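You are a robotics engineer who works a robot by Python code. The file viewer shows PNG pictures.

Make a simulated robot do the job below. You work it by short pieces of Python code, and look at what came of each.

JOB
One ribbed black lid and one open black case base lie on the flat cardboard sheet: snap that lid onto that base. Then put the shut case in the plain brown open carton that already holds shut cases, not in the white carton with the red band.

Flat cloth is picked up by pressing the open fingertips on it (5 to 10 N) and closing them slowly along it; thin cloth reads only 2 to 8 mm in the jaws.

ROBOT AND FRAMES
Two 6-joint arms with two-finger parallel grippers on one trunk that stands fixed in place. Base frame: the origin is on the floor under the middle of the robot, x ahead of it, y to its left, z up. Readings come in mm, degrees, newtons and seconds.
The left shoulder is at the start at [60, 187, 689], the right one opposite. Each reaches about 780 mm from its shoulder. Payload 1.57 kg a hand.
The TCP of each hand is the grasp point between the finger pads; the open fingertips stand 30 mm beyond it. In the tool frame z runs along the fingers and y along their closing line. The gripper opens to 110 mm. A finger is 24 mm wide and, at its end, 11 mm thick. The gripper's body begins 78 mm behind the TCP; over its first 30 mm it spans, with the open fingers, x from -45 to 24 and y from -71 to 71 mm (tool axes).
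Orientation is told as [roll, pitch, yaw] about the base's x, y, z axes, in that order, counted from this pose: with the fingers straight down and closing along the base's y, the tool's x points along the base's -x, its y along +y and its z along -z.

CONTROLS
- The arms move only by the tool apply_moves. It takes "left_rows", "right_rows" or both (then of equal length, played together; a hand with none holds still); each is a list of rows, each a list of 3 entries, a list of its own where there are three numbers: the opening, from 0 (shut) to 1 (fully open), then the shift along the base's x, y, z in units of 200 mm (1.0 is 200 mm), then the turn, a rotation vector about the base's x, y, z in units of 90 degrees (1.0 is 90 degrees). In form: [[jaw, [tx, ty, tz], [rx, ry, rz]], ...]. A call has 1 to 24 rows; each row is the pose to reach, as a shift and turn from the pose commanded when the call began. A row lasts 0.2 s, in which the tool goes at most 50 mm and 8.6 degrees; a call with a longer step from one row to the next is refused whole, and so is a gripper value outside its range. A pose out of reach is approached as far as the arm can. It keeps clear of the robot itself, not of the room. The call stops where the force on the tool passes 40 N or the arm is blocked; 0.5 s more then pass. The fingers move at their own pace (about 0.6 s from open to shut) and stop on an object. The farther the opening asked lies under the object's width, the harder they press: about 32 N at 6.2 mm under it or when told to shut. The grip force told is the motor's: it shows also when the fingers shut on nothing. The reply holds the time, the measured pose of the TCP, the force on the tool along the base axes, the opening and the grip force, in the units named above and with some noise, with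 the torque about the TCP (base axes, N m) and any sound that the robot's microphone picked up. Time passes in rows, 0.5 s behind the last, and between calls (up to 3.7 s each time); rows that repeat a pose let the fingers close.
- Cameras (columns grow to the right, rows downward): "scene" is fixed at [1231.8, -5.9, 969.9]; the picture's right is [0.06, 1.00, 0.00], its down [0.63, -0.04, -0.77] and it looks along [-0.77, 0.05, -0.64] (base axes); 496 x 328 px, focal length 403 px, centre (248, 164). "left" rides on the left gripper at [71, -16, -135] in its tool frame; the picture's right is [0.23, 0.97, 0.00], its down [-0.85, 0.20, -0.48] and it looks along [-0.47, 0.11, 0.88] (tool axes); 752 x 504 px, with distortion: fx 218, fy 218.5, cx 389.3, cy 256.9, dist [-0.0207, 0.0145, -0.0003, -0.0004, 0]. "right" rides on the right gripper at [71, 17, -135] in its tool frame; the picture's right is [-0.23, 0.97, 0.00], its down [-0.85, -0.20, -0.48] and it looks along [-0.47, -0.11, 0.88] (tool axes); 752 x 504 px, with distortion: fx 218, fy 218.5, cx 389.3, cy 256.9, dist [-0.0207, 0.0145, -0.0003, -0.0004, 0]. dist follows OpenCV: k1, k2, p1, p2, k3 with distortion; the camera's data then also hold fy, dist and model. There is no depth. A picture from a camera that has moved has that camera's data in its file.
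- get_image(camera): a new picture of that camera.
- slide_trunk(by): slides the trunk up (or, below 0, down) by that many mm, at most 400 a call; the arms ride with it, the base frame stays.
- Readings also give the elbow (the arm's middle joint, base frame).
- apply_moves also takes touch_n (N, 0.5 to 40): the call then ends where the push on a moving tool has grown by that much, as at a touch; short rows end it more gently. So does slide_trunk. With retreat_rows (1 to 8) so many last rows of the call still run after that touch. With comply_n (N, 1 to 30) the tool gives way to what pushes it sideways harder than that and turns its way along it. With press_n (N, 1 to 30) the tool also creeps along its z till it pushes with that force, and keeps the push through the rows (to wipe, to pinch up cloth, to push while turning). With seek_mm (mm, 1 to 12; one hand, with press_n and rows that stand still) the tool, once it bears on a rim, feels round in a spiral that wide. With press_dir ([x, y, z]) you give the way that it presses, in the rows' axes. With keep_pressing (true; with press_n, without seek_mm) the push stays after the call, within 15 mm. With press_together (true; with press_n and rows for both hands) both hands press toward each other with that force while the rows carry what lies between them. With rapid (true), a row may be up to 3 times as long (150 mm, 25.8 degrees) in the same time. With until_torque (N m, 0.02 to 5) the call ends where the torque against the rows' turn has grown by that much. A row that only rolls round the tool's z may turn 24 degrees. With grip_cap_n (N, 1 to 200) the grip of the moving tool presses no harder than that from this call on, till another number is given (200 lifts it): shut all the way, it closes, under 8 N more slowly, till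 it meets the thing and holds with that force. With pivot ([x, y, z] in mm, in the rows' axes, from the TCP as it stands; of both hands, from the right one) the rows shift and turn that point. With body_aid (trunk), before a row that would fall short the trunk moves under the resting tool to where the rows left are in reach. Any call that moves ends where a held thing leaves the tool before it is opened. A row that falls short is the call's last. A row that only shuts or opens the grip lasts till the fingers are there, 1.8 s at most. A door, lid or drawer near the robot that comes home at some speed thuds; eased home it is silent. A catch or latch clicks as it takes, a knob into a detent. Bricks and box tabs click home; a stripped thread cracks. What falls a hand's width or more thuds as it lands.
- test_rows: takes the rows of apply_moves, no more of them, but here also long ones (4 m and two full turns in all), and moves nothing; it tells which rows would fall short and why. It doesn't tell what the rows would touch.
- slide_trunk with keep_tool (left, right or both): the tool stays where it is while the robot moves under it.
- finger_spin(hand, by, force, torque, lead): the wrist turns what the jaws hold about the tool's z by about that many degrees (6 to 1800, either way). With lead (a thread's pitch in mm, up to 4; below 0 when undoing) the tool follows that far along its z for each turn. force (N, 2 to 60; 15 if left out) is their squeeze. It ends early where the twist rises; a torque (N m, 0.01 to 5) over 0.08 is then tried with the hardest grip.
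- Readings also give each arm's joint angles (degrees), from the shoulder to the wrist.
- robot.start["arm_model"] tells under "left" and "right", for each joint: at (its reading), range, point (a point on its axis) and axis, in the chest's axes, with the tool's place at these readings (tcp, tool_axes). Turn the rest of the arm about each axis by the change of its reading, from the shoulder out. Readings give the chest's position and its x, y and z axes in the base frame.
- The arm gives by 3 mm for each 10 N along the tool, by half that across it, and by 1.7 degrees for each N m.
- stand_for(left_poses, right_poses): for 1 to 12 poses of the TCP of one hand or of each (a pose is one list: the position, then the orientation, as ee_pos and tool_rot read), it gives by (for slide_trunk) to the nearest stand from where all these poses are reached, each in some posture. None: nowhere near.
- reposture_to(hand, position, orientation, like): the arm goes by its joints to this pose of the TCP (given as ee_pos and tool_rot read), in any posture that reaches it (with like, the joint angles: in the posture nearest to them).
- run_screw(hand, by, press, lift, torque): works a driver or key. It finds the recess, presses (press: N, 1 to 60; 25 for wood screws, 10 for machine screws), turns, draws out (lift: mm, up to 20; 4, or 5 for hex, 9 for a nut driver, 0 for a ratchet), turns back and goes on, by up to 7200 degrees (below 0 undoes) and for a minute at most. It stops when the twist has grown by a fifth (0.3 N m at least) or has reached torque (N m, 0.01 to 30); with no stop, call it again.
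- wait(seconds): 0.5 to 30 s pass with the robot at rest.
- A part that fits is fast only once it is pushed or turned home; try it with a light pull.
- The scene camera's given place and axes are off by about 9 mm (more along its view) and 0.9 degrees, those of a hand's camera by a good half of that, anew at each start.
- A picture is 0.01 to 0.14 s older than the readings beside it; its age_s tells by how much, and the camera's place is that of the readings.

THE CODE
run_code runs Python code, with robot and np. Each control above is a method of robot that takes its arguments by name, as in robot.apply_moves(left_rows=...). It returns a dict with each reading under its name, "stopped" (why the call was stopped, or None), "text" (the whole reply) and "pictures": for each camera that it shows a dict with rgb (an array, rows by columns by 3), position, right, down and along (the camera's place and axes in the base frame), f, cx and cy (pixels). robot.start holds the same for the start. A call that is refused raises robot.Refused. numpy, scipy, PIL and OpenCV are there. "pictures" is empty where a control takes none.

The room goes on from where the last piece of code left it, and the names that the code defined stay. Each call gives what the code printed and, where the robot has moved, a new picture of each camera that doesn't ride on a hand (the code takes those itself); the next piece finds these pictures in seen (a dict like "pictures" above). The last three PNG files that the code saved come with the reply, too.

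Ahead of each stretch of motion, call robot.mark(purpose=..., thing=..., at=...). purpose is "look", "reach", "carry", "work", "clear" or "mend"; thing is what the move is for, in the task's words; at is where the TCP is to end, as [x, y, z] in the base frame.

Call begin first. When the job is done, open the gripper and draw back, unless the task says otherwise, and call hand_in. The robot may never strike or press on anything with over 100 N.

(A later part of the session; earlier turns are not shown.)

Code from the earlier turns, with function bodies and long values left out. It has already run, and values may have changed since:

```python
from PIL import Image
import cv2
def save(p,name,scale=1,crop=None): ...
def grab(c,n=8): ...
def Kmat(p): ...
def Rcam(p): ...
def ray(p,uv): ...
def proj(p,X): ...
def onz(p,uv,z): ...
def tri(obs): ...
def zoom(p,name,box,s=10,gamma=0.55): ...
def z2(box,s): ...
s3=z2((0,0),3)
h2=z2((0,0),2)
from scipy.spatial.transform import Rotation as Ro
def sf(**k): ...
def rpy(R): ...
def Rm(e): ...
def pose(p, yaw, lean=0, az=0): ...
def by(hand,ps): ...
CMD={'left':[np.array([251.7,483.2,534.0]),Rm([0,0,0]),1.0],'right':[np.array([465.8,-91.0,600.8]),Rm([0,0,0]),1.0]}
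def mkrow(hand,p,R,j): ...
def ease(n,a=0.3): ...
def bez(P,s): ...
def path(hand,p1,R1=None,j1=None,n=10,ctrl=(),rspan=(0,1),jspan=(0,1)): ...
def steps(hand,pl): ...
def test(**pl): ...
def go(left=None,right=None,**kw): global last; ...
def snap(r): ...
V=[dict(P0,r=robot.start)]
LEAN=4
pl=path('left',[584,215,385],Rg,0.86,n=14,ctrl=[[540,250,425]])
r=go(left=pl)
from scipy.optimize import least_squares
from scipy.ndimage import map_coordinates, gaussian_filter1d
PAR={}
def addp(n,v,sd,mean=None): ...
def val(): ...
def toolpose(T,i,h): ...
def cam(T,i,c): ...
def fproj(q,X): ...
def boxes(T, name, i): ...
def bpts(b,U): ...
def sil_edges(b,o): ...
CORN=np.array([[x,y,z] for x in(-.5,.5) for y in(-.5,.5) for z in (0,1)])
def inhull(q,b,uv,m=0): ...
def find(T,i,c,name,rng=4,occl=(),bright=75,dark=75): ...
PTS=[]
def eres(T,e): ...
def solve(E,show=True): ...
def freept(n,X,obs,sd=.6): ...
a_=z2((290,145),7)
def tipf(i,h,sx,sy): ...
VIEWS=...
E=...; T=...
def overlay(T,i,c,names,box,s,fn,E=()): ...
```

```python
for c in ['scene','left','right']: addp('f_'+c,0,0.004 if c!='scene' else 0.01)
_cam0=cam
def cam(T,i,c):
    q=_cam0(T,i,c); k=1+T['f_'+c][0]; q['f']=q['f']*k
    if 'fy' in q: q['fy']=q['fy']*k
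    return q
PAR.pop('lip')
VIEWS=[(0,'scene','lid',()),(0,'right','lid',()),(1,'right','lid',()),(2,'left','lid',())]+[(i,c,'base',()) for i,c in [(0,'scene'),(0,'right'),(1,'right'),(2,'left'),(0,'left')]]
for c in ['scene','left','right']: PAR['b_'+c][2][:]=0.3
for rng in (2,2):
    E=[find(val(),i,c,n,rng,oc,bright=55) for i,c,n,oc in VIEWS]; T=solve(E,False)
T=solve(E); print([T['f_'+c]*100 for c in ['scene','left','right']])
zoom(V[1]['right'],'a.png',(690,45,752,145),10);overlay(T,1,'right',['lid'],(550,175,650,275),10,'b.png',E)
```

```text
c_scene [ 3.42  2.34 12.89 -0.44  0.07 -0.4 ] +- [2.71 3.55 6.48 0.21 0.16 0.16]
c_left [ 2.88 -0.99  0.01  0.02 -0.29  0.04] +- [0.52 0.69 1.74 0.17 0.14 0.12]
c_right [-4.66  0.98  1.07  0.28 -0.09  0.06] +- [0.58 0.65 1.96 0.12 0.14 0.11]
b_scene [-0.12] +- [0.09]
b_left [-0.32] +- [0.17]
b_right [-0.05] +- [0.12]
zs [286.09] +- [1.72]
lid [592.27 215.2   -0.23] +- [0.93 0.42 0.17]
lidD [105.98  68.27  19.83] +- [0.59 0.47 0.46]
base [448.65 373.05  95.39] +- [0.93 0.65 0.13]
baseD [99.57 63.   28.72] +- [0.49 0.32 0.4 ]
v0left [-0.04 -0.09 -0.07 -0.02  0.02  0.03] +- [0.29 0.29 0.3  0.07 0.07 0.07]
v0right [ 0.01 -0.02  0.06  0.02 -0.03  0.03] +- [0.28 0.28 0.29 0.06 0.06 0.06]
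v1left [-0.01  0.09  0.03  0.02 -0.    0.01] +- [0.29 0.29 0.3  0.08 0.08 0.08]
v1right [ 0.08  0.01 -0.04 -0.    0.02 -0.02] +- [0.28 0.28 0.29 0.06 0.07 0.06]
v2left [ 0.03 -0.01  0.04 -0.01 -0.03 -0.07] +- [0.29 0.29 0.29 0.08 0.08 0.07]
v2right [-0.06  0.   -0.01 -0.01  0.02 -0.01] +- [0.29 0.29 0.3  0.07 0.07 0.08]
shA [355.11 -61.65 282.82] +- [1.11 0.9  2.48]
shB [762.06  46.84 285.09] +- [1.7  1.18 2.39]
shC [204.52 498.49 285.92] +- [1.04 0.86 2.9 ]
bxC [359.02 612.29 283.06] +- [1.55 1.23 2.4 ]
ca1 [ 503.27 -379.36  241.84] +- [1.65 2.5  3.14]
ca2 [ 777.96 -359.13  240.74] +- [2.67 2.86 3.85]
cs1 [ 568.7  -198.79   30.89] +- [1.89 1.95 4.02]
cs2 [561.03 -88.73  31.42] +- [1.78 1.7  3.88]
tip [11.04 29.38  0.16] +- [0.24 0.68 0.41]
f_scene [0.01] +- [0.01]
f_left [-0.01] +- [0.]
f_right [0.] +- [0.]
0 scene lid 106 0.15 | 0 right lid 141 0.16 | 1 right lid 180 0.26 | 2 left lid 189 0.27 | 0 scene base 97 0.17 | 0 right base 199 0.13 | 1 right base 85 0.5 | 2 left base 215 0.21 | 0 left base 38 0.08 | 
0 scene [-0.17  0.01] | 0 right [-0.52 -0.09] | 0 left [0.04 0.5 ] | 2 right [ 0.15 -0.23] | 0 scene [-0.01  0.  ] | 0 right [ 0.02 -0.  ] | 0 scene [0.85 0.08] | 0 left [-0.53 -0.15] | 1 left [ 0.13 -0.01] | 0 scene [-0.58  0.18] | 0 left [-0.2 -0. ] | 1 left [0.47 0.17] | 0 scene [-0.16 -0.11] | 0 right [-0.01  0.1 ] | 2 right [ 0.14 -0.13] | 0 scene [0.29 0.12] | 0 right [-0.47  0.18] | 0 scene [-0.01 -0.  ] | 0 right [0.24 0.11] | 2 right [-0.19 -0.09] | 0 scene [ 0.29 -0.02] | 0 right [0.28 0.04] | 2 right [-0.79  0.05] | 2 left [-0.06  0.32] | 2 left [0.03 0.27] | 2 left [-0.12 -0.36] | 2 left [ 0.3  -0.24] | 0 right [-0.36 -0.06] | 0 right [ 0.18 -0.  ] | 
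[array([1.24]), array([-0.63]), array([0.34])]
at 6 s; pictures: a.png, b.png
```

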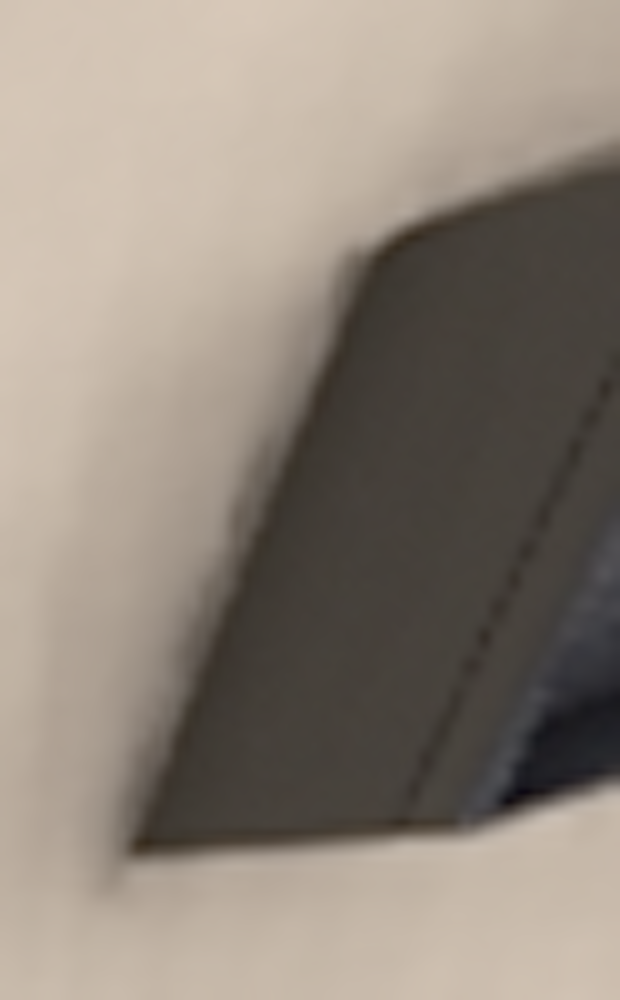

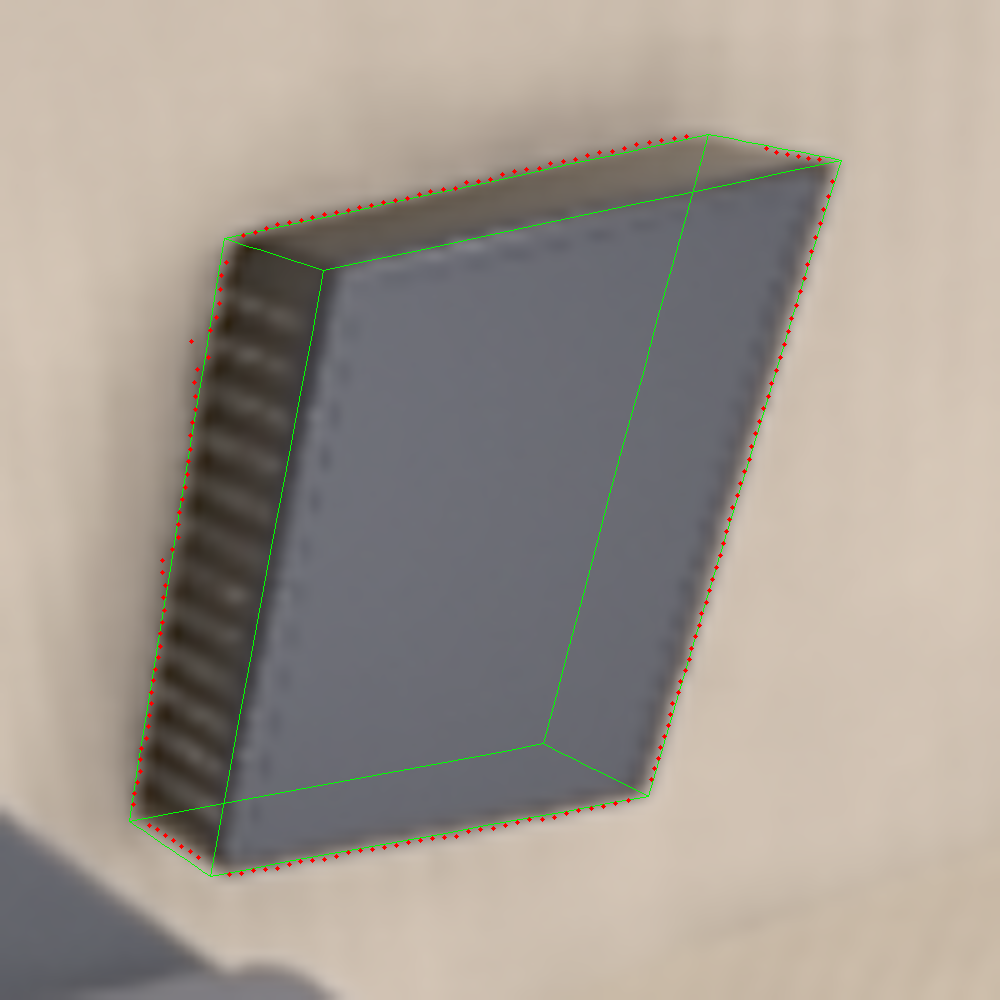

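```python
Rg=Rm([0,0,0.0])@Rm([-0.1,-LEAN,0])
robot.mark(purpose='reach',thing='ribbed black lid',at=[591,215,321])
pl=path('left',[591,215.5,321],Rg,0.73,n=6,ctrl=[[591,215.5,360]])
test(left=pl)
def newview(r):
    V.append(snap(r));i=len(V)-1
    for h in ('left','right'): addp('v%d%s'%(i,h),np.zeros(6),[.3,.3,.3,.08,.08,.08])
    return i
r=go(left=pl); i=newview(r)
overlay(val(),i,'left',['lid'],(280,125,500,310),6,'a.png');overlay(val(),i,'right',['lid'],(550,175,700,305),8,'b.png')
```

```text
left steps (np.float64(13.762012268771763), np.float64(0.11012692599776586))
every row is in reach
time: 7.3
left_ee_pos: [591.2, 216.4, 320.5]
left_tool_rot: [0.0, -3.9, 0.0]
left_wrist_force: [-0.6, 0.5, 0.7]
left_ft_torque: [-0.02, -0.01, -0.03]
left_finger_gap: 80.0
left_gripper_force: 0.1
left_joint angles: [3.1, 69.0, 0.0, 49.8, 0.1, 57.3, -3.2]
left_elbow: [337.5, 202.8, 656.6]
right_ee_pos: [465.1, -91.4, 492.8]
right_tool_rot: [-0.2, 0.1, 0.1]
right_wrist_force: [0.0, -0.5, 0.1]
right_ft_torque: [-0.02, 0.0, 0.02]
right_finger_gap: 110.2
right_gripper_force: 0.0
right_joint angles: [-13.4, 30.3, 0.0, 84.7, -0.1, 65.0, 13.4]
right_elbow: [228.5, -144.8, 814.6]
left joints allow a turn about the tool's z of: [170.0, -170.0]
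trunk travel left (down, up): [-112.0, 878.0]
chest position: [1.5, 0.4, 582.3]
chest axes: [[1.0, 0.0, -0.0021], [0.0, 1.0, -0.0004], [0.0021, 0.0004, 1.0]]
at 7 s; pictures: scene, a.png, b.png
```

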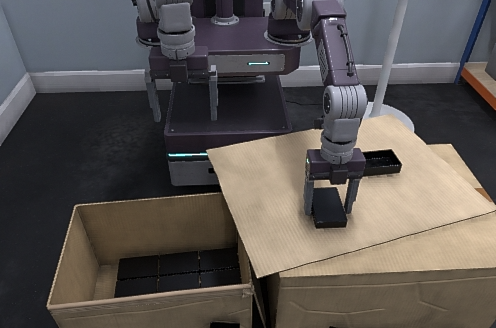

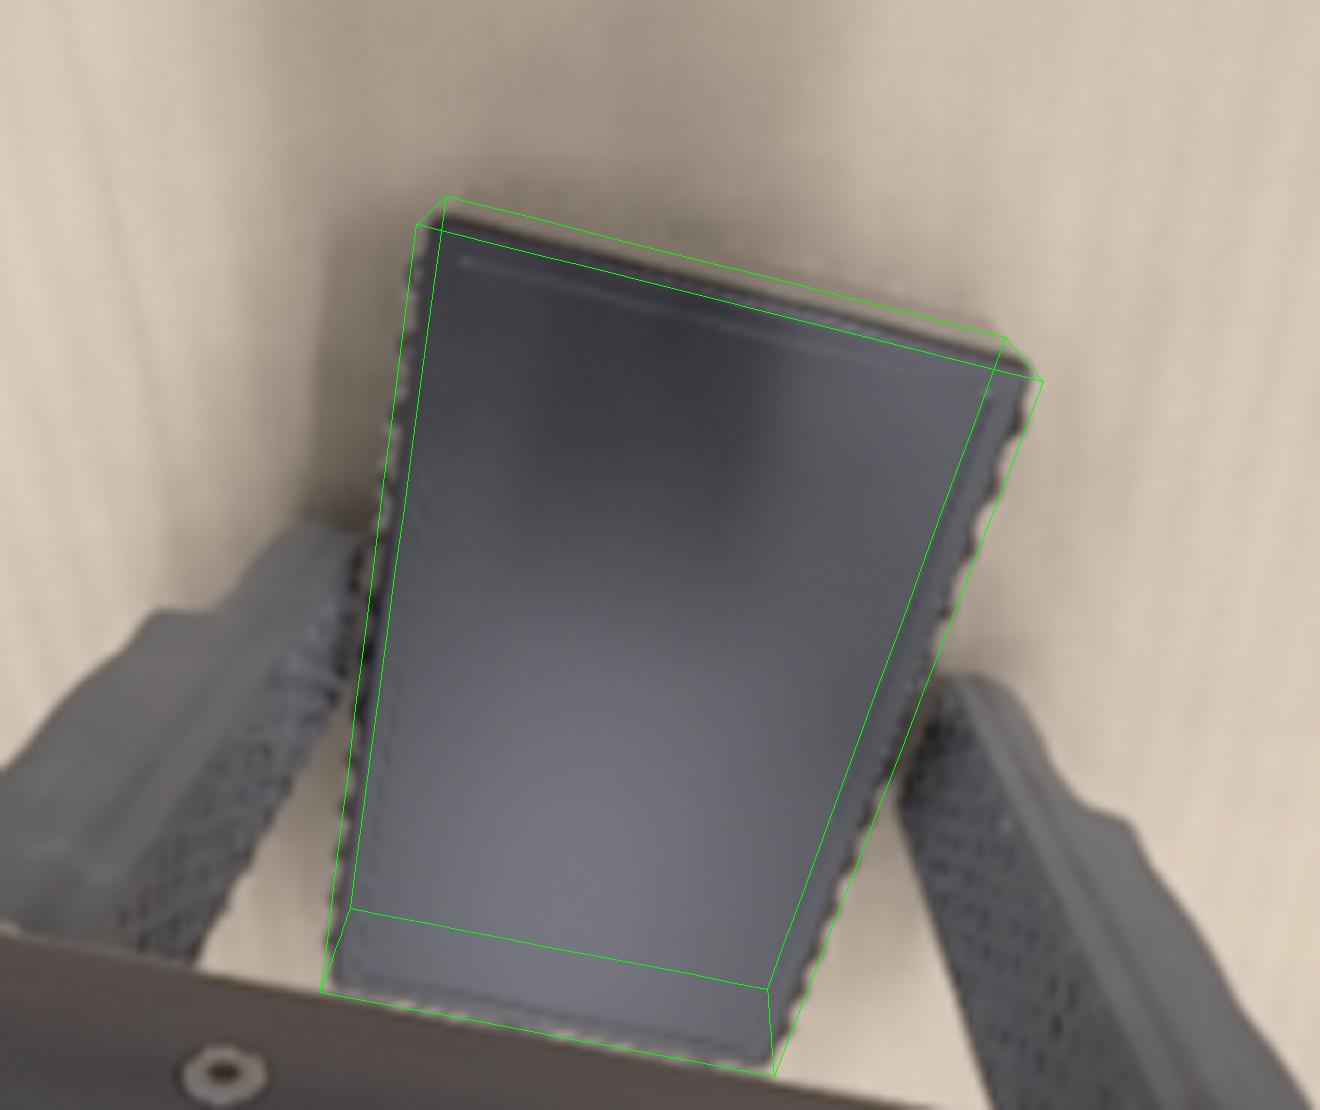

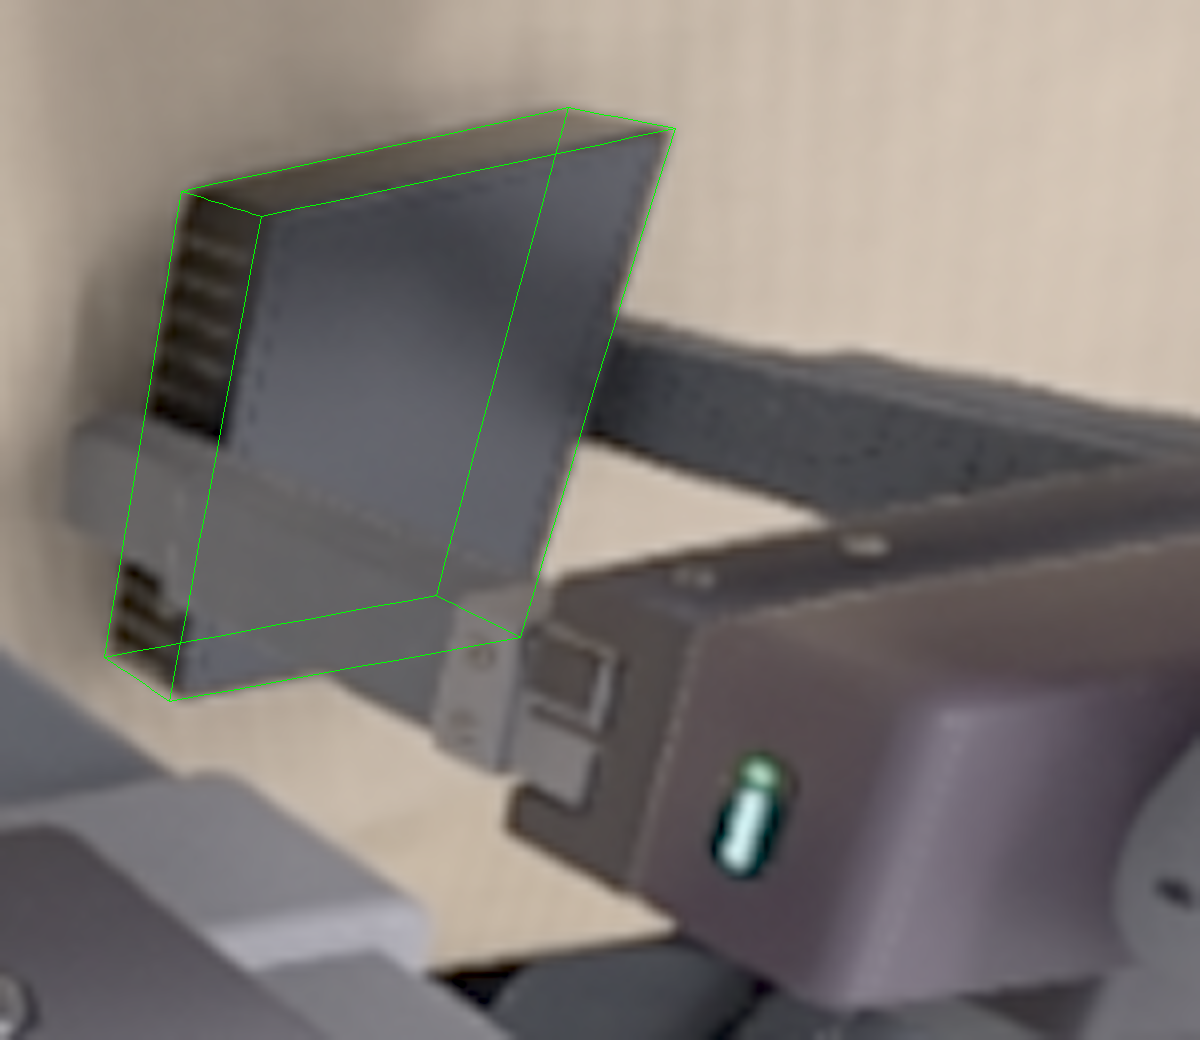

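```python
VIEWS+=[(3,'left','lid',()),(3,'left','base',())]
for rng in (5,2):
    E=[find(val(),i,c,n,rng,oc,bright=55) for i,c,n,oc in VIEWS]; T=solve(E,rng==2)
overlay(T,3,'left',['lid'],(280,125,500,310),6,'a.png',E);overlay(T,3,'left',['lid','base'],(0,0,752,504),2,'b.png',E)
for i in range(4):
    p,R,_,_=toolpose({},i,'left');print(R.T@(V[i]['left']['position']-p),(Rcam(V[i]['left'])@R).ravel()*100)
print([robot.get_image(camera='left')['pictures']['left']['position'] for k in range(3)])
zoom(V[3]['scene'],'c.png',(290,170,370,240),14)
```

```text
c_scene [ 5.68  3.6  10.8  -0.41 -0.1  -0.45] +- [2.71 3.52 6.5  0.21 0.16 0.16]
c_left [ 3.21 -1.27 -0.26 -0.06 -0.4   0.28] +- [0.49 0.65 1.74 0.15 0.13 0.12]
c_right [-4.69  0.78  0.11  0.13 -0.15 -0.02] +- [0.58 0.65 1.96 0.12 0.13 0.1 ]
b_scene [-0.06] +- [0.09]
b_left [-0.16] +- [0.16]
b_right [0.06] +- [0.1]
zs [285.63] +- [1.68]
lid [593.12 215.18  -0.35] +- [0.89 0.36 0.14]
lidD [105.83  68.32  19.46] +- [0.53 0.4  0.45]
base [448.88 372.29  95.4 ] +- [0.88 0.61 0.13]
baseD [99.1  62.62 28.98] +- [0.48 0.28 0.38]
v0left [-0.04 -0.05 -0.11  0.    0.03  0.07] +- [0.29 0.29 0.3  0.07 0.07 0.07]
v0right [ 0.01 -0.01  0.1   0.04 -0.03  0.04] +- [0.28 0.28 0.29 0.06 0.06 0.06]
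v1left [-0.01  0.09  0.03  0.02 -0.    0.01] +- [0.29 0.29 0.3  0.08 0.08 0.08]
v1right [ 0.12 -0.01 -0.04 -0.02  0.02 -0.04] +- [0.28 0.28 0.29 0.06 0.07 0.06]
v2left [ 0.35 -0.16 -0.12 -0.11 -0.12  0.25] +- [0.23 0.23 0.26 0.07 0.07 0.06]
v2right [-0.05 -0.02 -0.02 -0.01  0.02 -0.01] +- [0.29 0.29 0.3  0.07 0.07 0.08]
shA [355.39 -62.6  282.57] +- [1.18 0.89 2.54]
shB [763.55  46.79 284.75] +- [1.69 1.15 2.36]
shC [204.69 498.81 285.77] +- [1.02 0.86 2.89]
bxC [359.55 611.78 283.39] +- [1.49 1.21 2.37]
ca1 [ 504.61 -381.29  241.18] +- [1.65 2.56 3.14]
ca2 [ 780.29 -360.04  240.44] +- [2.66 2.83 3.82]
cs1 [ 570.36 -200.07   30.42] +- [1.88 1.95 4.04]
cs2 [562.52 -89.82  31.01] +- [1.77 1.67 3.91]
tip [11.07 29.37  0.14] +- [0.26 0.68 0.41]
f_scene [0.01] +- [0.01]
f_left [-0.01] +- [0.]
f_right [0.] +- [0.]
v3left [-0.39  0.15  0.18  0.09  0.08 -0.38] +- [0.24 0.23 0.26 0.08 0.08 0.06]
v3right [0. 0. 0. 0. 0. 0.] +- [0.3  0.3  0.3  0.08 0.08 0.08]
0 scene lid 106 0.18 | 0 right lid 140 0.19 | 1 right lid 179 0.25 | 2 left lid 188 0.25 | 0 scene base 97 0.16 | 0 right base 202 0.14 | 1 right base 84 0.38 | 2 left base 218 0.21 | 0 left base 40 0.17 | 3 left lid 120 0.37 | 3 left base 57 0.62 | 
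0 scene [-0.03 -0.14] | 0 right [-0.62 -0.27] | 0 left [0.1  1.85] | 2 right [-0.02 -0.19] | 0 scene [-0.08  0.02] | 0 right [ 0.09 -0.02] | 0 scene [1.38 0.1 ] | 0 left [-0.61 -0.21] | 1 left [0.13 0.02] | 0 scene [-0.3   0.14] | 0 left [-0.32 -0.06] | 1 left [0.46 0.15] | 0 scene [-0.21 -0.15] | 0 right [-0.07  0.08] | 2 right [ 0.24 -0.12] | 0 scene [0.17 0.07] | 0 right [-0.27  0.11] | 0 scene [-0.06 -0.01] | 0 right [0.25 0.07] | 2 right [-0.15 -0.08] | 0 scene [ 0.26 -0.01] | 0 right [ 0.31 -0.01] | 2 right [-0.76  0.08] | 2 left [-0.15  0.65] | 2 left [0.06 0.65] | 2 left [-0.18 -0.57] | 2 left [ 0.32 -0.36] | 0 right [-0.3  -0.16] | 0 right [ 0.21 -0.12] | 
[-71.41 -15.82 133.58] [-22.98  97.32  -0.09  85.4   20.21  47.94  46.68  10.94 -87.76]
[-70.21 -16.36 135.35] [-22.87  97.35   0.12  85.5   20.03  47.84  46.55  11.04 -87.81]
[-70.04 -16.81 136.  ] [-22.72  97.39   0.06  85.5   19.92  47.89  46.62  10.93 -87.79]
[-69.17 -16.2  133.71] [-22.7   97.39   0.13  85.57  19.88  47.78  46.5   10.96 -87.85]
[array([513.1, 200.2, 449.2]), array([513.1, 200.2, 449.2]), array([513.1, 200.2, 449.2])]
at 7 s; pictures: a.png, b.png, c.png
```

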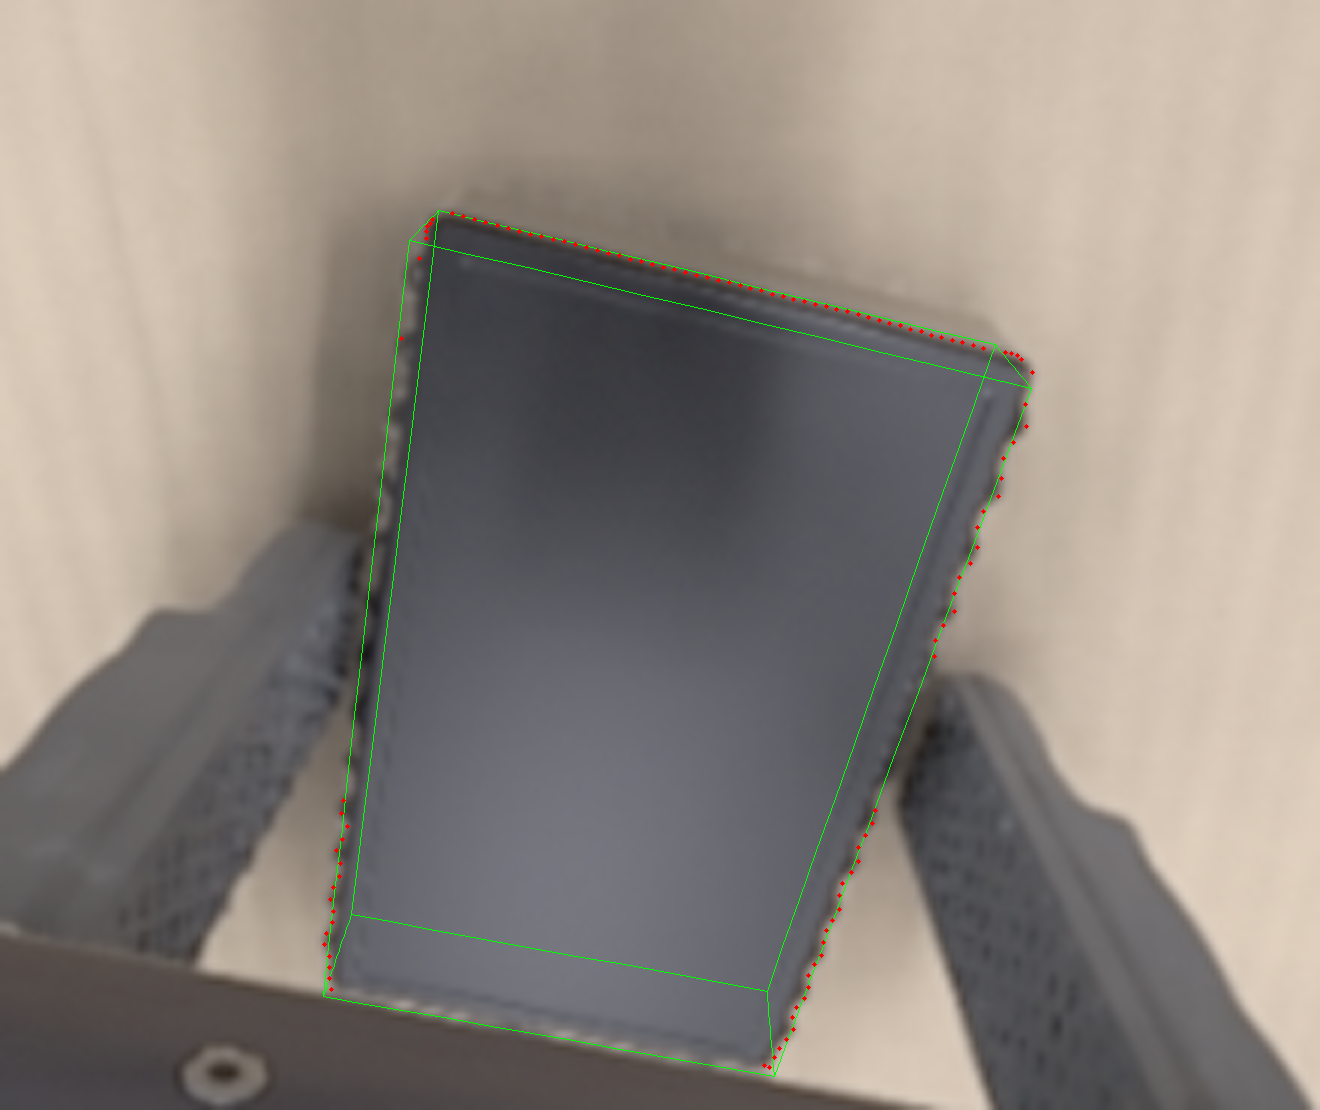

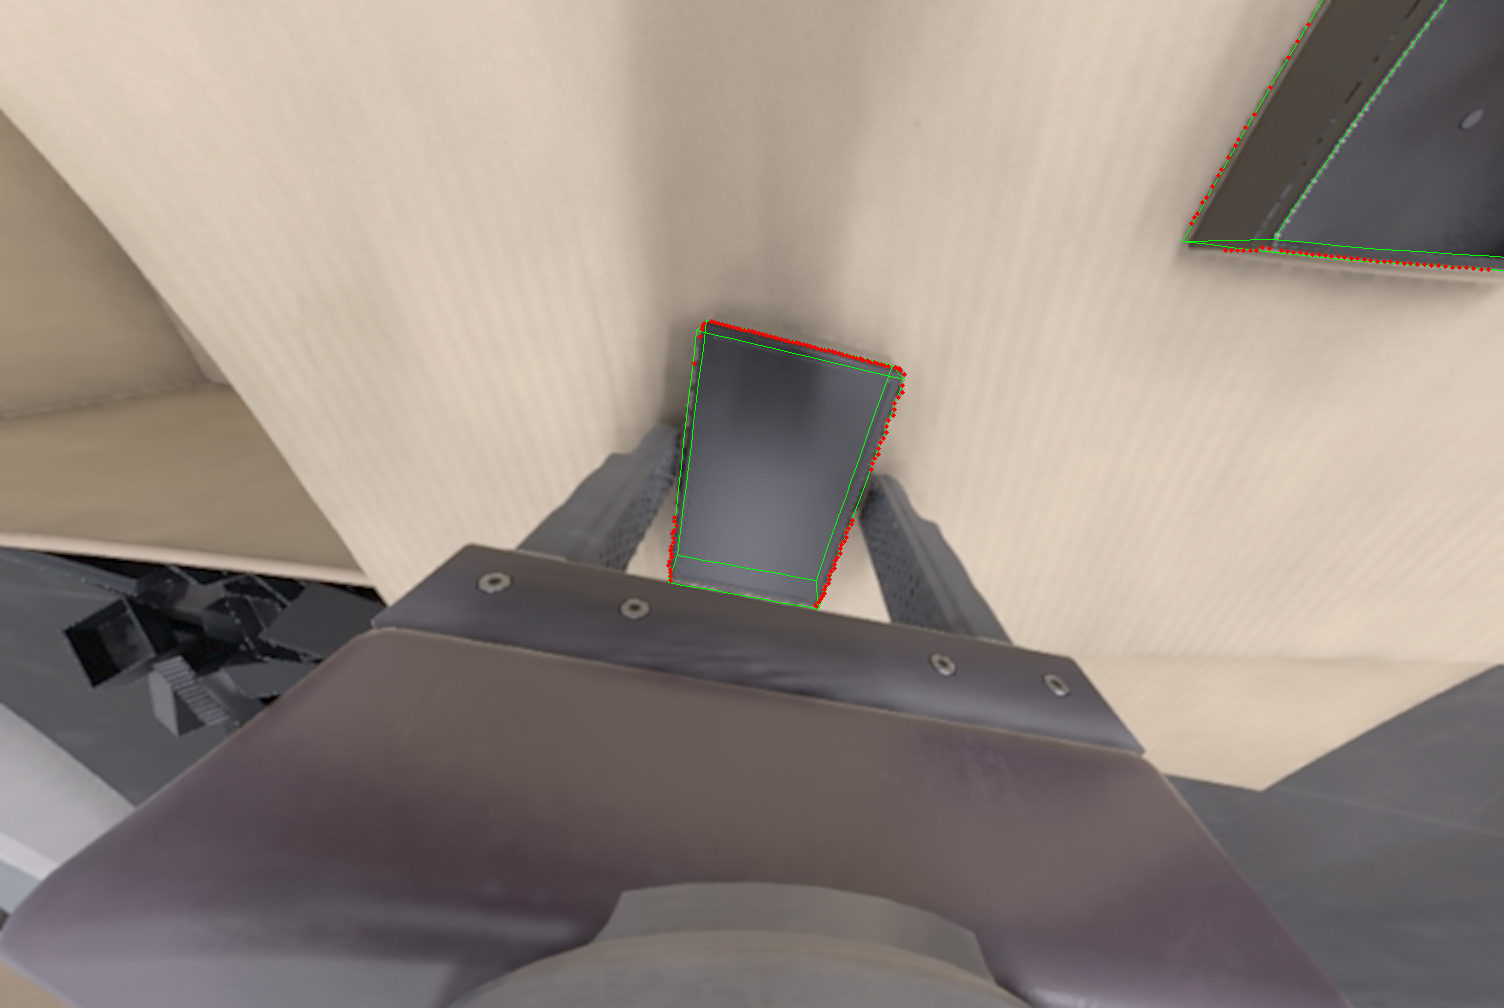

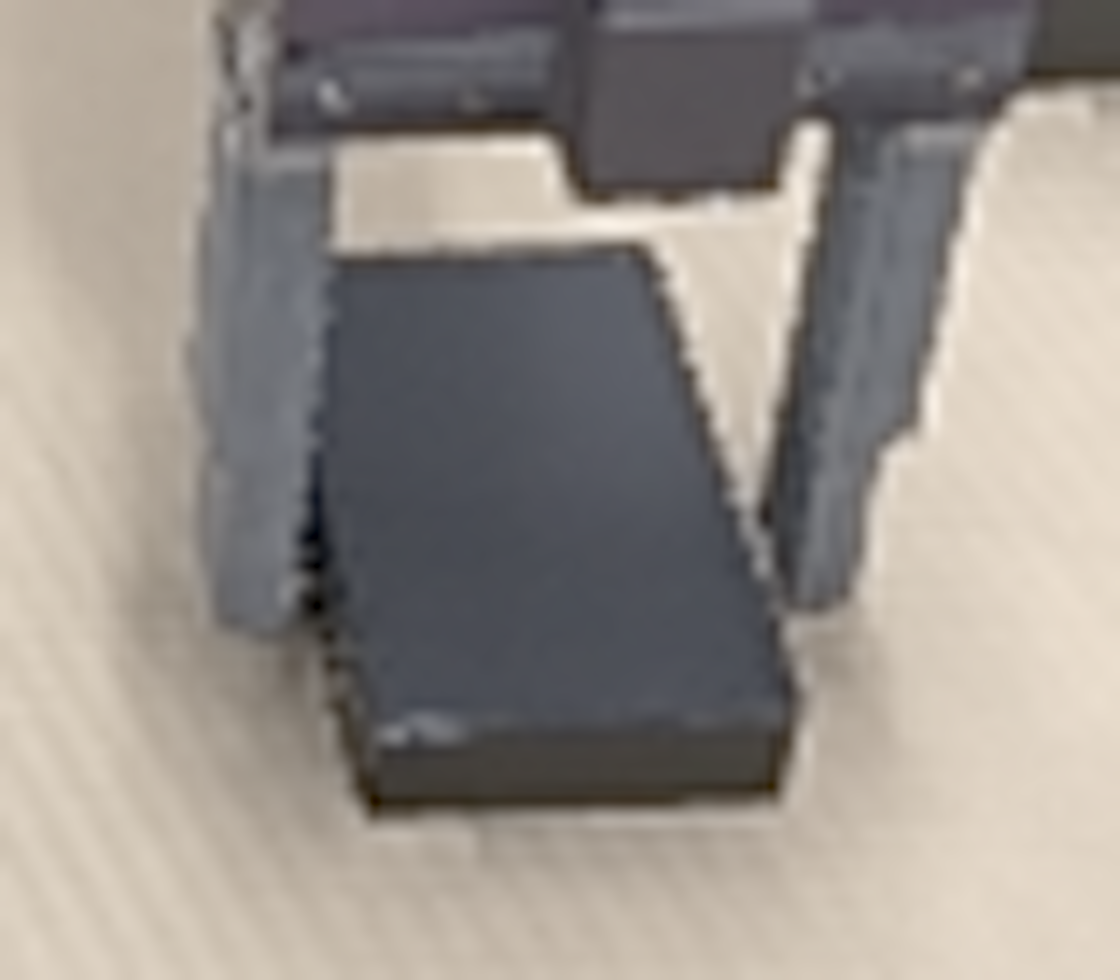

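```python
for i in range(4):
    p,R,_,_=toolpose({},i,'right');print(V[i]['right']['position'],p,R.T@(V[i]['right']['position']-p),(Rcam(V[i]['right'])@R).ravel()*100)
def fk(h,r):
    am=robot.start['arm_model'][h];q=np.array(r[h+'_joint angles'])-np.array(am['at'])
    p=np.array(am['tcp'],float);R=np.array(am['tool_axes']).T
    for k in range(6,-1,-1):
        a=np.array(am['axis'][k]);
        if np.linalg.norm(a)<.5: continue
        D=Ro.from_rotvec(a/np.linalg.norm(a)*np.radians(q[k])).as_matrix();o=np.array(am['point'][k]);p=o+D@(p-o);R=D@R
    C=np.array(r['chest axes']).T
    return np.array(r['chest position'])+C@p,rpy(C@R@np.diag([-1,1,-1]))
for i in range(4): print(fk('left',V[i]['r']),V[i]['r']['left_ee_pos'],V[i]['r']['left_tool_rot'])
```

```text
[395.8 -72.9 734.1] [465.8 -91.  600.8] [-70.2   17.76 133.24] [ 22.97  97.33   0.22  85.49 -20.29  47.74  46.51 -10.78 -87.87]
[394.5 -73.3 629.9] [464.9 -91.1 493.3] [-70.61  17.45 136.54] [ 22.99  97.32   0.13  85.48 -20.25  47.79  46.53 -10.87 -87.84]
[394.6 -73.8 629.5] [465.  -91.4 492.8] [-70.61  17.25 136.64] [ 22.99  97.32   0.2   85.48 -20.29  47.76  46.52 -10.81 -87.86]
[394.6 -73.8 629.4] [465.1 -91.4 492.8] [-70.71  17.25 136.54] [ 22.99  97.32   0.21  85.48 -20.3   47.77  46.53 -10.8  -87.85]
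(array([251.97, 481.69, 534.91]), array([ 0., -0., -0.])) [251.7, 483.2, 534.0] [0.0, 0.1, -0.1]
(array([250.4 , 481.06, 428.67]), array([-0.08,  0.06, -0.  ])) [251.2, 482.3, 427.6] [-0.1, 0.1, -0.1]
(array([584.71, 213.7 , 385.09]), array([ 0.23, -3.94,  0.29])) [583.5, 214.6, 384.7] [0.2, -3.8, 0.3]
(array([591.36, 215.56, 319.09]), array([ 0.17, -3.83, -0.06])) [591.2, 216.4, 320.5] [0.0, -3.9, 0.0]
at 7 s; pictures: none, as the robot has not moved
```

```python
MOUNT={}
for h,o in (('left',[-70.6,-16.3,134.9]),('right',[-70.6,17.2,134.9])):
    M=np.mean([Rcam(V[i][h])@Rm(V[i]['r'][h+'_tool_rot']) for i in range(4)],0);u,s,v=np.linalg.svd(M);MOUNT[h]=(np.array(o),u@v)
def toolest(i,h):
    k='est'+h
    if k not in V[i]:
        r=V[i]['r'];Rc=Rcam(V[i][h]).T@MOUNT[h][1];pf,ef=fk(h,r)
        R=Ro.from_matrix([Rc,Rm(ef),Rm(r[h+'_tool_rot'])]).mean().as_matrix()
        V[i][k]=(np.mean([r[h+'_ee_pos'],pf,V[i][h]['position']-R@MOUNT[h][0]],0),R)
    return V[i][k]
def toolpose(T,i,h):
    p,R=toolest(i,h);d=T.get('v%d%s'%(i,h),np.zeros(6))
    return p+d[:3],Ro.from_rotvec(d[3:],degrees=True).as_matrix()@R,p,R
def cam(T,i,c):
    p=V[i][c]
    if c=='scene':
        if 'R' not in p: p['R']=Rcam(p)
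        R=p['R'];o=np.array(p['position'],float)
    else:
        p1,R1,_,_=toolpose(T,i,c);o=p1+R1@MOUNT[c][0];R=MOUNT[c][1]@R1.T
    d=T['c_'+c]; o=o+d[:3]@R; R=Ro.from_rotvec(d[3:],degrees=True).as_matrix().T@R
    q={k:p[k] for k in ('f','cx','cy','fy','dist','rgbf','rgb') if k in p}
    k=1+T['f_'+c][0]; q['f']=q['f']*k
    if 'fy' in q: q['fy']=q['fy']*k
    q.update(position=o,right=R[0],down=R[1],along=R[2],R=R); return q
VSD=[.7,.7,.7,.1,.1,.1]
for k in PAR:
    if k[0]=='v': PAR[k][2][:]=VSD
def newview(r):
    V.append(snap(r));i=len(V)-1
    for h in ('left','right'): addp('v%d%s'%(i,h),np.zeros(6),VSD)
    return i
T=solve(E,False)
E=[find(val(),i,c,n,2,oc,bright=55) for i,c,n,oc in VIEWS]; T=solve(E)
print(toolpose(T,3,'left')[0])
if abs(T['zs'][0]-286)<2.5:
    robot.mark(purpose='reach',thing='ribbed black lid',at=[591,215,321])
    r=go(left=[(CMD['left'][0],CMD['left'][1],0.0)]); i=newview(r)
    overlay(val(),i,'left',['lid'],(280,125,500,310),6,'a.png');overlay(val(),i,'right',['lid'],(550,175,700,305),8,'b.png')
```

```text
c_scene [ 4.86  2.67 10.33 -0.43 -0.1  -0.48] +- [2.83 3.56 6.56 0.22 0.17 0.17]
c_left [ 2.16  0.25 -0.18  0.14 -0.29  0.29] +- [0.54 0.7  1.74 0.17 0.14 0.13]
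c_right [-4.6   0.25 -0.55  0.04 -0.2  -0.04] +- [0.63 0.7  2.06 0.14 0.15 0.12]
b_scene [-0.05] +- [0.09]
b_left [-0.21] +- [0.16]
b_right [0.07] +- [0.11]
zs [286.6] +- [1.74]
lid [593.11 214.6   -0.34] +- [0.98 0.51 0.16]
lidD [105.87  68.43  19.21] +- [0.57 0.42 0.47]
base [448.84 371.73  95.47] +- [0.95 0.7  0.14]
baseD [99.36 62.6  28.74] +- [0.5  0.3  0.39]
v0left [-0.2  -0.22 -0.53  0.    0.04  0.11] +- [0.61 0.61 0.65 0.09 0.09 0.09]
v0right [ 0.03 -0.13  0.02  0.03 -0.02  0.04] +- [0.59 0.57 0.6  0.08 0.08 0.08]
v1left [ 0.06  0.36  0.19  0.03 -0.01  0.01] +- [0.61 0.62 0.68 0.1  0.1  0.1 ]
v1right [ 0.76  0.15  0.18  0.02 -0.01 -0.04] +- [0.58 0.55 0.62 0.08 0.08 0.08]
v2left [ 0.03 -0.32  0.13 -0.11 -0.1   0.27] +- [0.46 0.46 0.52 0.09 0.09 0.07]
v2right [-0.33 -0.29  0.04 -0.05  0.03 -0.01] +- [0.6  0.61 0.68 0.09 0.09 0.1 ]
shA [355.2  -63.13 282.98] +- [1.24 1.   2.65]
shB [763.75  46.09 285.77] +- [1.8  1.26 2.41]
shC [204.66 498.07 286.7 ] +- [1.12 0.98 2.95]
bxC [359.52 611.18 284.33] +- [1.57 1.3  2.44]
ca1 [ 504.32 -382.22  241.08] +- [1.77 2.72 3.19]
ca2 [ 780.43 -360.91  241.25] +- [2.78 2.94 3.84]
cs1 [ 570.5  -200.79   30.94] +- [2.01 2.12 4.13]
cs2 [562.68 -90.54  31.63] +- [1.89 1.8  3.99]
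tip [11.12 29.42  0.07] +- [0.26 0.68 0.41]
f_scene [0.01] +- [0.01]
f_left [-0.01] +- [0.]
f_right [0.01] +- [0.]
v3left [-0.34  0.36  0.07  0.09  0.08 -0.46] +- [0.48 0.47 0.52 0.1  0.09 0.07]
v3right [0. 0. 0. 0. 0. 0.] +- [0.7 0.7 0.7 0.1 0.1 0.1]
0 scene lid 106 0.16 | 0 right lid 140 0.2 | 1 right lid 180 0.24 | 2 left lid 188 0.22 | 0 scene base 97 0.15 | 0 right base 199 0.11 | 1 right base 77 0.23 | 2 left base 217 0.21 | 0 left base 38 0.11 | 3 left lid 117 0.31 | 3 left base 77 0.38 | 
0 scene [ 0.05 -0.12] | 0 right [-0.58 -0.17] | 0 left [0.09 1.5 ] | 2 right [-0.05 -0.25] | 0 scene [-0.11  0.03] | 0 right [ 0.13 -0.03] | 0 scene [1.34 0.09] | 0 left [-0.4  -0.23] | 1 left [0.06 0.03] | 0 scene [-0.32  0.16] | 0 left [-0.22 -0.14] | 1 left [0.37 0.22] | 0 scene [-0.16 -0.08] | 0 right [ 0.15 -0.04] | 2 right [ 0.   -0.02] | 0 scene [0.07 0.03] | 0 right [-0.1   0.04] | 0 scene [-0.08 -0.01] | 0 right [0.33 0.  ] | 2 right [-0.17 -0.03] | 0 scene [ 0.21 -0.01] | 0 right [ 0.35 -0.07] | 2 right [-0.72  0.12] | 2 left [-0.14  0.49] | 2 left [-0.01  0.68] | 2 left [-0.17 -0.56] | 2 left [ 0.26 -0.2 ] | 0 right [-0.27 -0.08] | 0 right [ 0.22 -0.27] | 
[591.39 216.55 319.72]
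time: 8.9
left_ee_pos: [591.9, 217.0, 320.7]
left_tool_rot: [-0.1, -3.9, 0.0]
left_wrist_force: [-0.5, -0.2, 1.3]
left_mean force: [0.07, 0.1, -0.03]
left_ft_torque: [0.04, 0.04, 0.03]
left_finger_gap: 69.0
left_gripper_force: 32.5
left_joint angles: [3.2, 68.8, 0.0, 50.1, 0.2, 57.2, -3.3]
left_elbow: [338.4, 201.3, 658.1]
right_ee_pos: [465.0, -91.4, 492.8]
right_tool_rot: [-0.2, 0.1, 0.1]
right_wrist_force: [-0.8, -0.1, -0.5]
right_mean force: [0.02, -0.09, -0.34]
right_ft_torque: [0.03, 0.01, -0.01]
right_finger_gap: 110.2
right_gripper_force: 0.1
right_joint angles: [-13.4, 30.3, 0.0, 84.6, -0.1, 65.0, 13.4]
right_elbow: [228.5, -144.8, 814.6]
left joints allow a turn about the tool's z of: [170.0, -170.0]
trunk travel left (down, up): [-112.0, 878.0]
chest position: [1.5, 0.4, 582.3]
chest axes: [[1.0, 0.0, -0.002], [0.0, 1.0, -0.0004], [0.002, 0.0004, 1.0]]
at 9 s; pictures: scene, a.png, b.png
```

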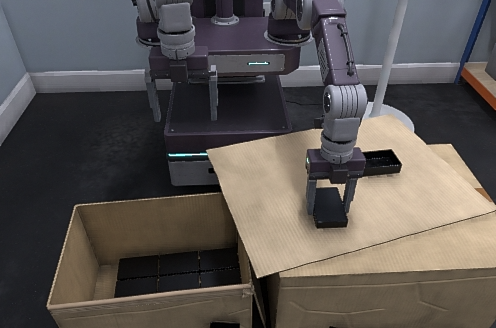

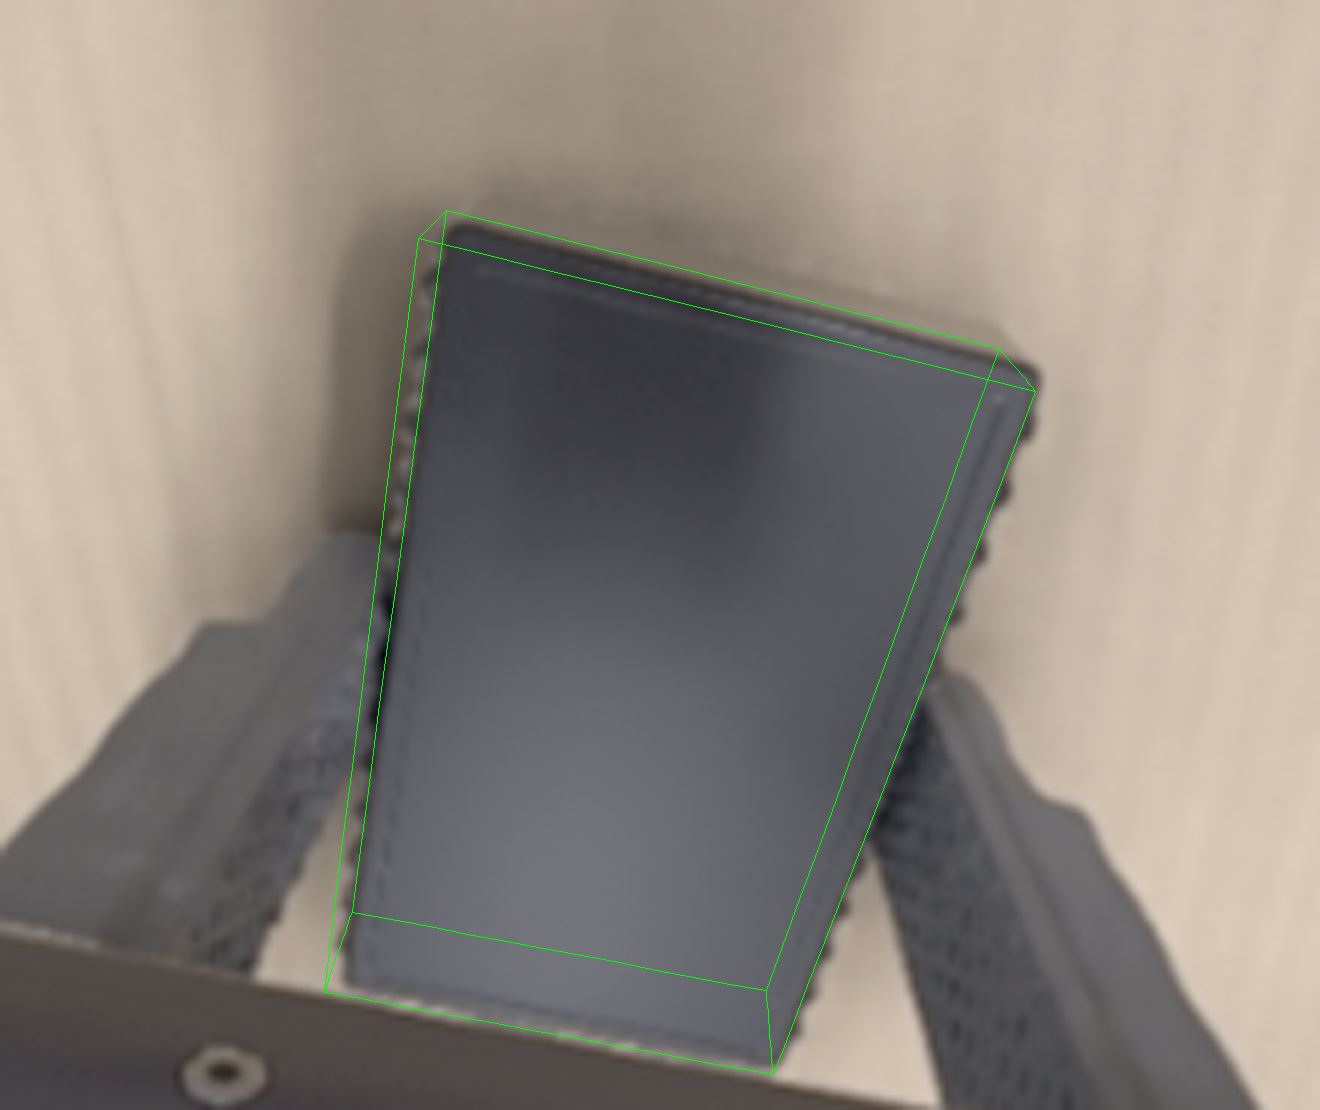

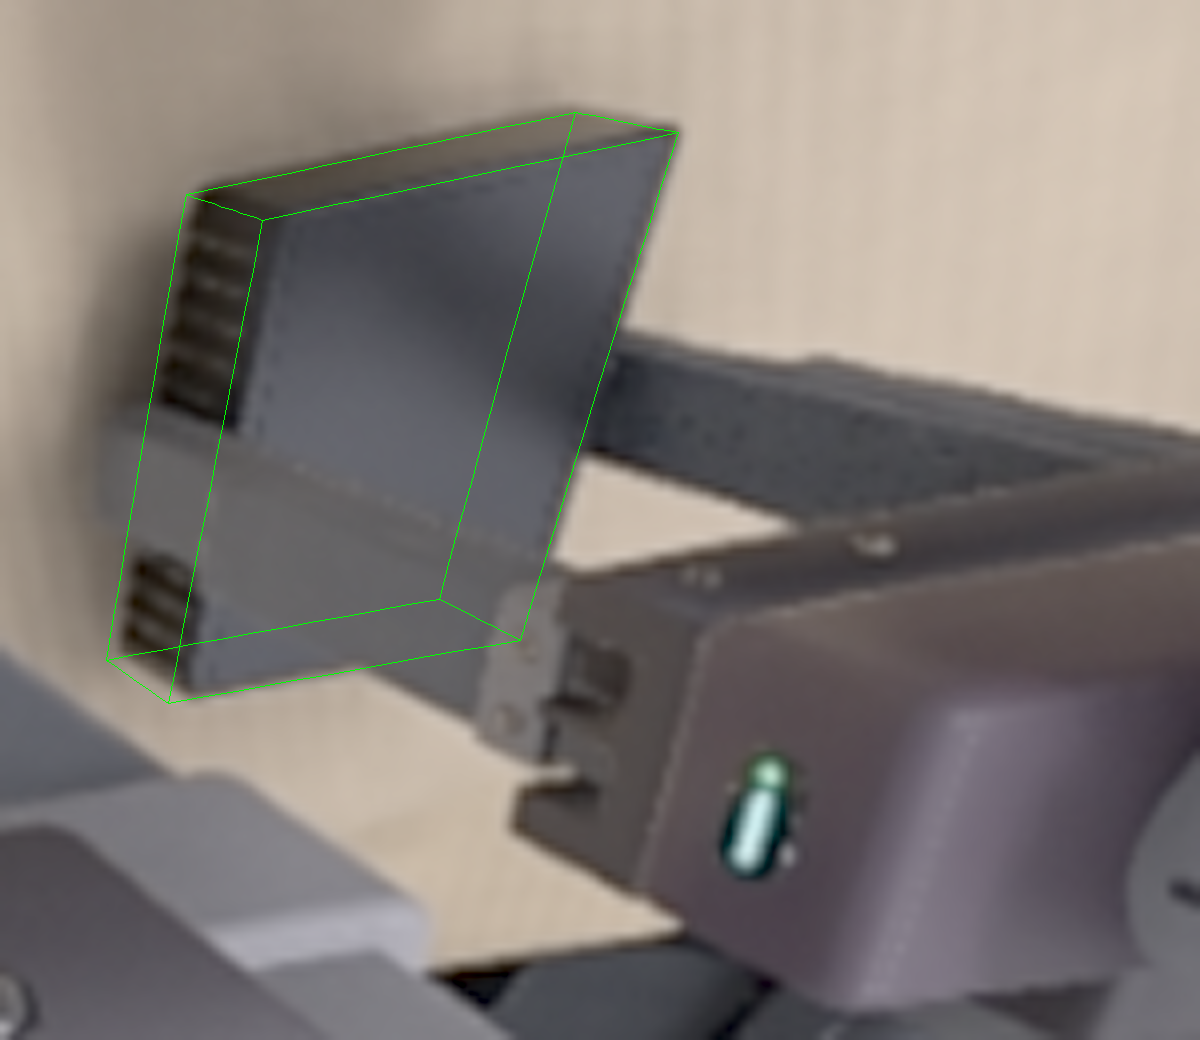

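```python
p3,R3,_,_=toolpose(T,3,'left')
g=R3.T@(np.r_[T['lid'][:2],T['zs']]-p3); print(g); 
addp('held',[g[0],0,g[2],0,3.85,0],[1,.5,.7,.3,.3,.4])
def tcp_for(lidpos,yaw,g):
    R=Rm([0,0,yaw])@Rm(g[3:]).T; return np.array(lidpos)-R@g[:3],R
ztop=T['zs'][0]+T['baseD'][2]
pt,Rt=tcp_for([T['base'][0]+10,T['base'][1]-10,ztop+20],T['base'][2]-180,PAR['held'][0]);print(pt,rpy(Rt))
robot.mark(purpose='carry',thing='ribbed black lid',at=[449,373,350])
pl=path('left',pt,Rt,0.0,n=15,ctrl=[[589,217,400],[495,325,405]],rspan=(0.06,1))
test(left=pl)
r=go(left=pl); i=newview(r)
overlay(val(),i,'left',['held','base'],(280,125,500,310),6,'a.png');overlay(val(),i,'right',['held','base'],(652,20,752,150),8,'b.png');overlay(val(),i,'scene',['held','base'],(335,105,425,190),12,'c.png')
```

```text
[ -0.45  -2.03 -33.16]
[458.67 363.51 368.45] [  0.    -3.85 -84.53]
left steps (np.float64(20.14763015753177), np.float64(7.665903827515643))
every row is in reach
time: 12.4
left_ee_pos: [458.1, 364.9, 367.4]
left_tool_rot: [0.1, -3.8, -84.2]
left_wrist_force: [1.0, -0.6, -0.6]
left_ft_torque: [-0.03, 0.06, 0.02]
left_finger_gap: 69.0
left_gripper_force: 32.4
left_joint angles: [26.0, 46.8, 0.0, 85.4, 4.8, 49.1, -113.5]
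left_elbow: [269.7, 287.9, 754.4]
right_ee_pos: [465.0, -91.2, 492.9]
right_tool_rot: [-0.2, 0.1, 0.1]
right_wrist_force: [0.6, 1.0, -1.3]
right_ft_torque: [0.01, 0.0, 0.01]
right_finger_gap: 110.2
right_gripper_force: 0.0
right_joint angles: [-13.4, 30.4, 0.0, 84.6, -0.1, 65.1, 13.4]
right_elbow: [226.2, -148.2, 815.5]
left joints allow a turn about the tool's z of: [60.0, -280.0]
trunk travel left (down, up): [-112.0, 878.0]
chest position: [1.2, 0.7, 582.3]
chest axes: [[1.0, 0.0, -0.0016], [0.0, 1.0, -0.0008], [0.0016, 0.0008, 1.0]]
at 12 s; pictures: scene, a.png, b.png, c.png
```

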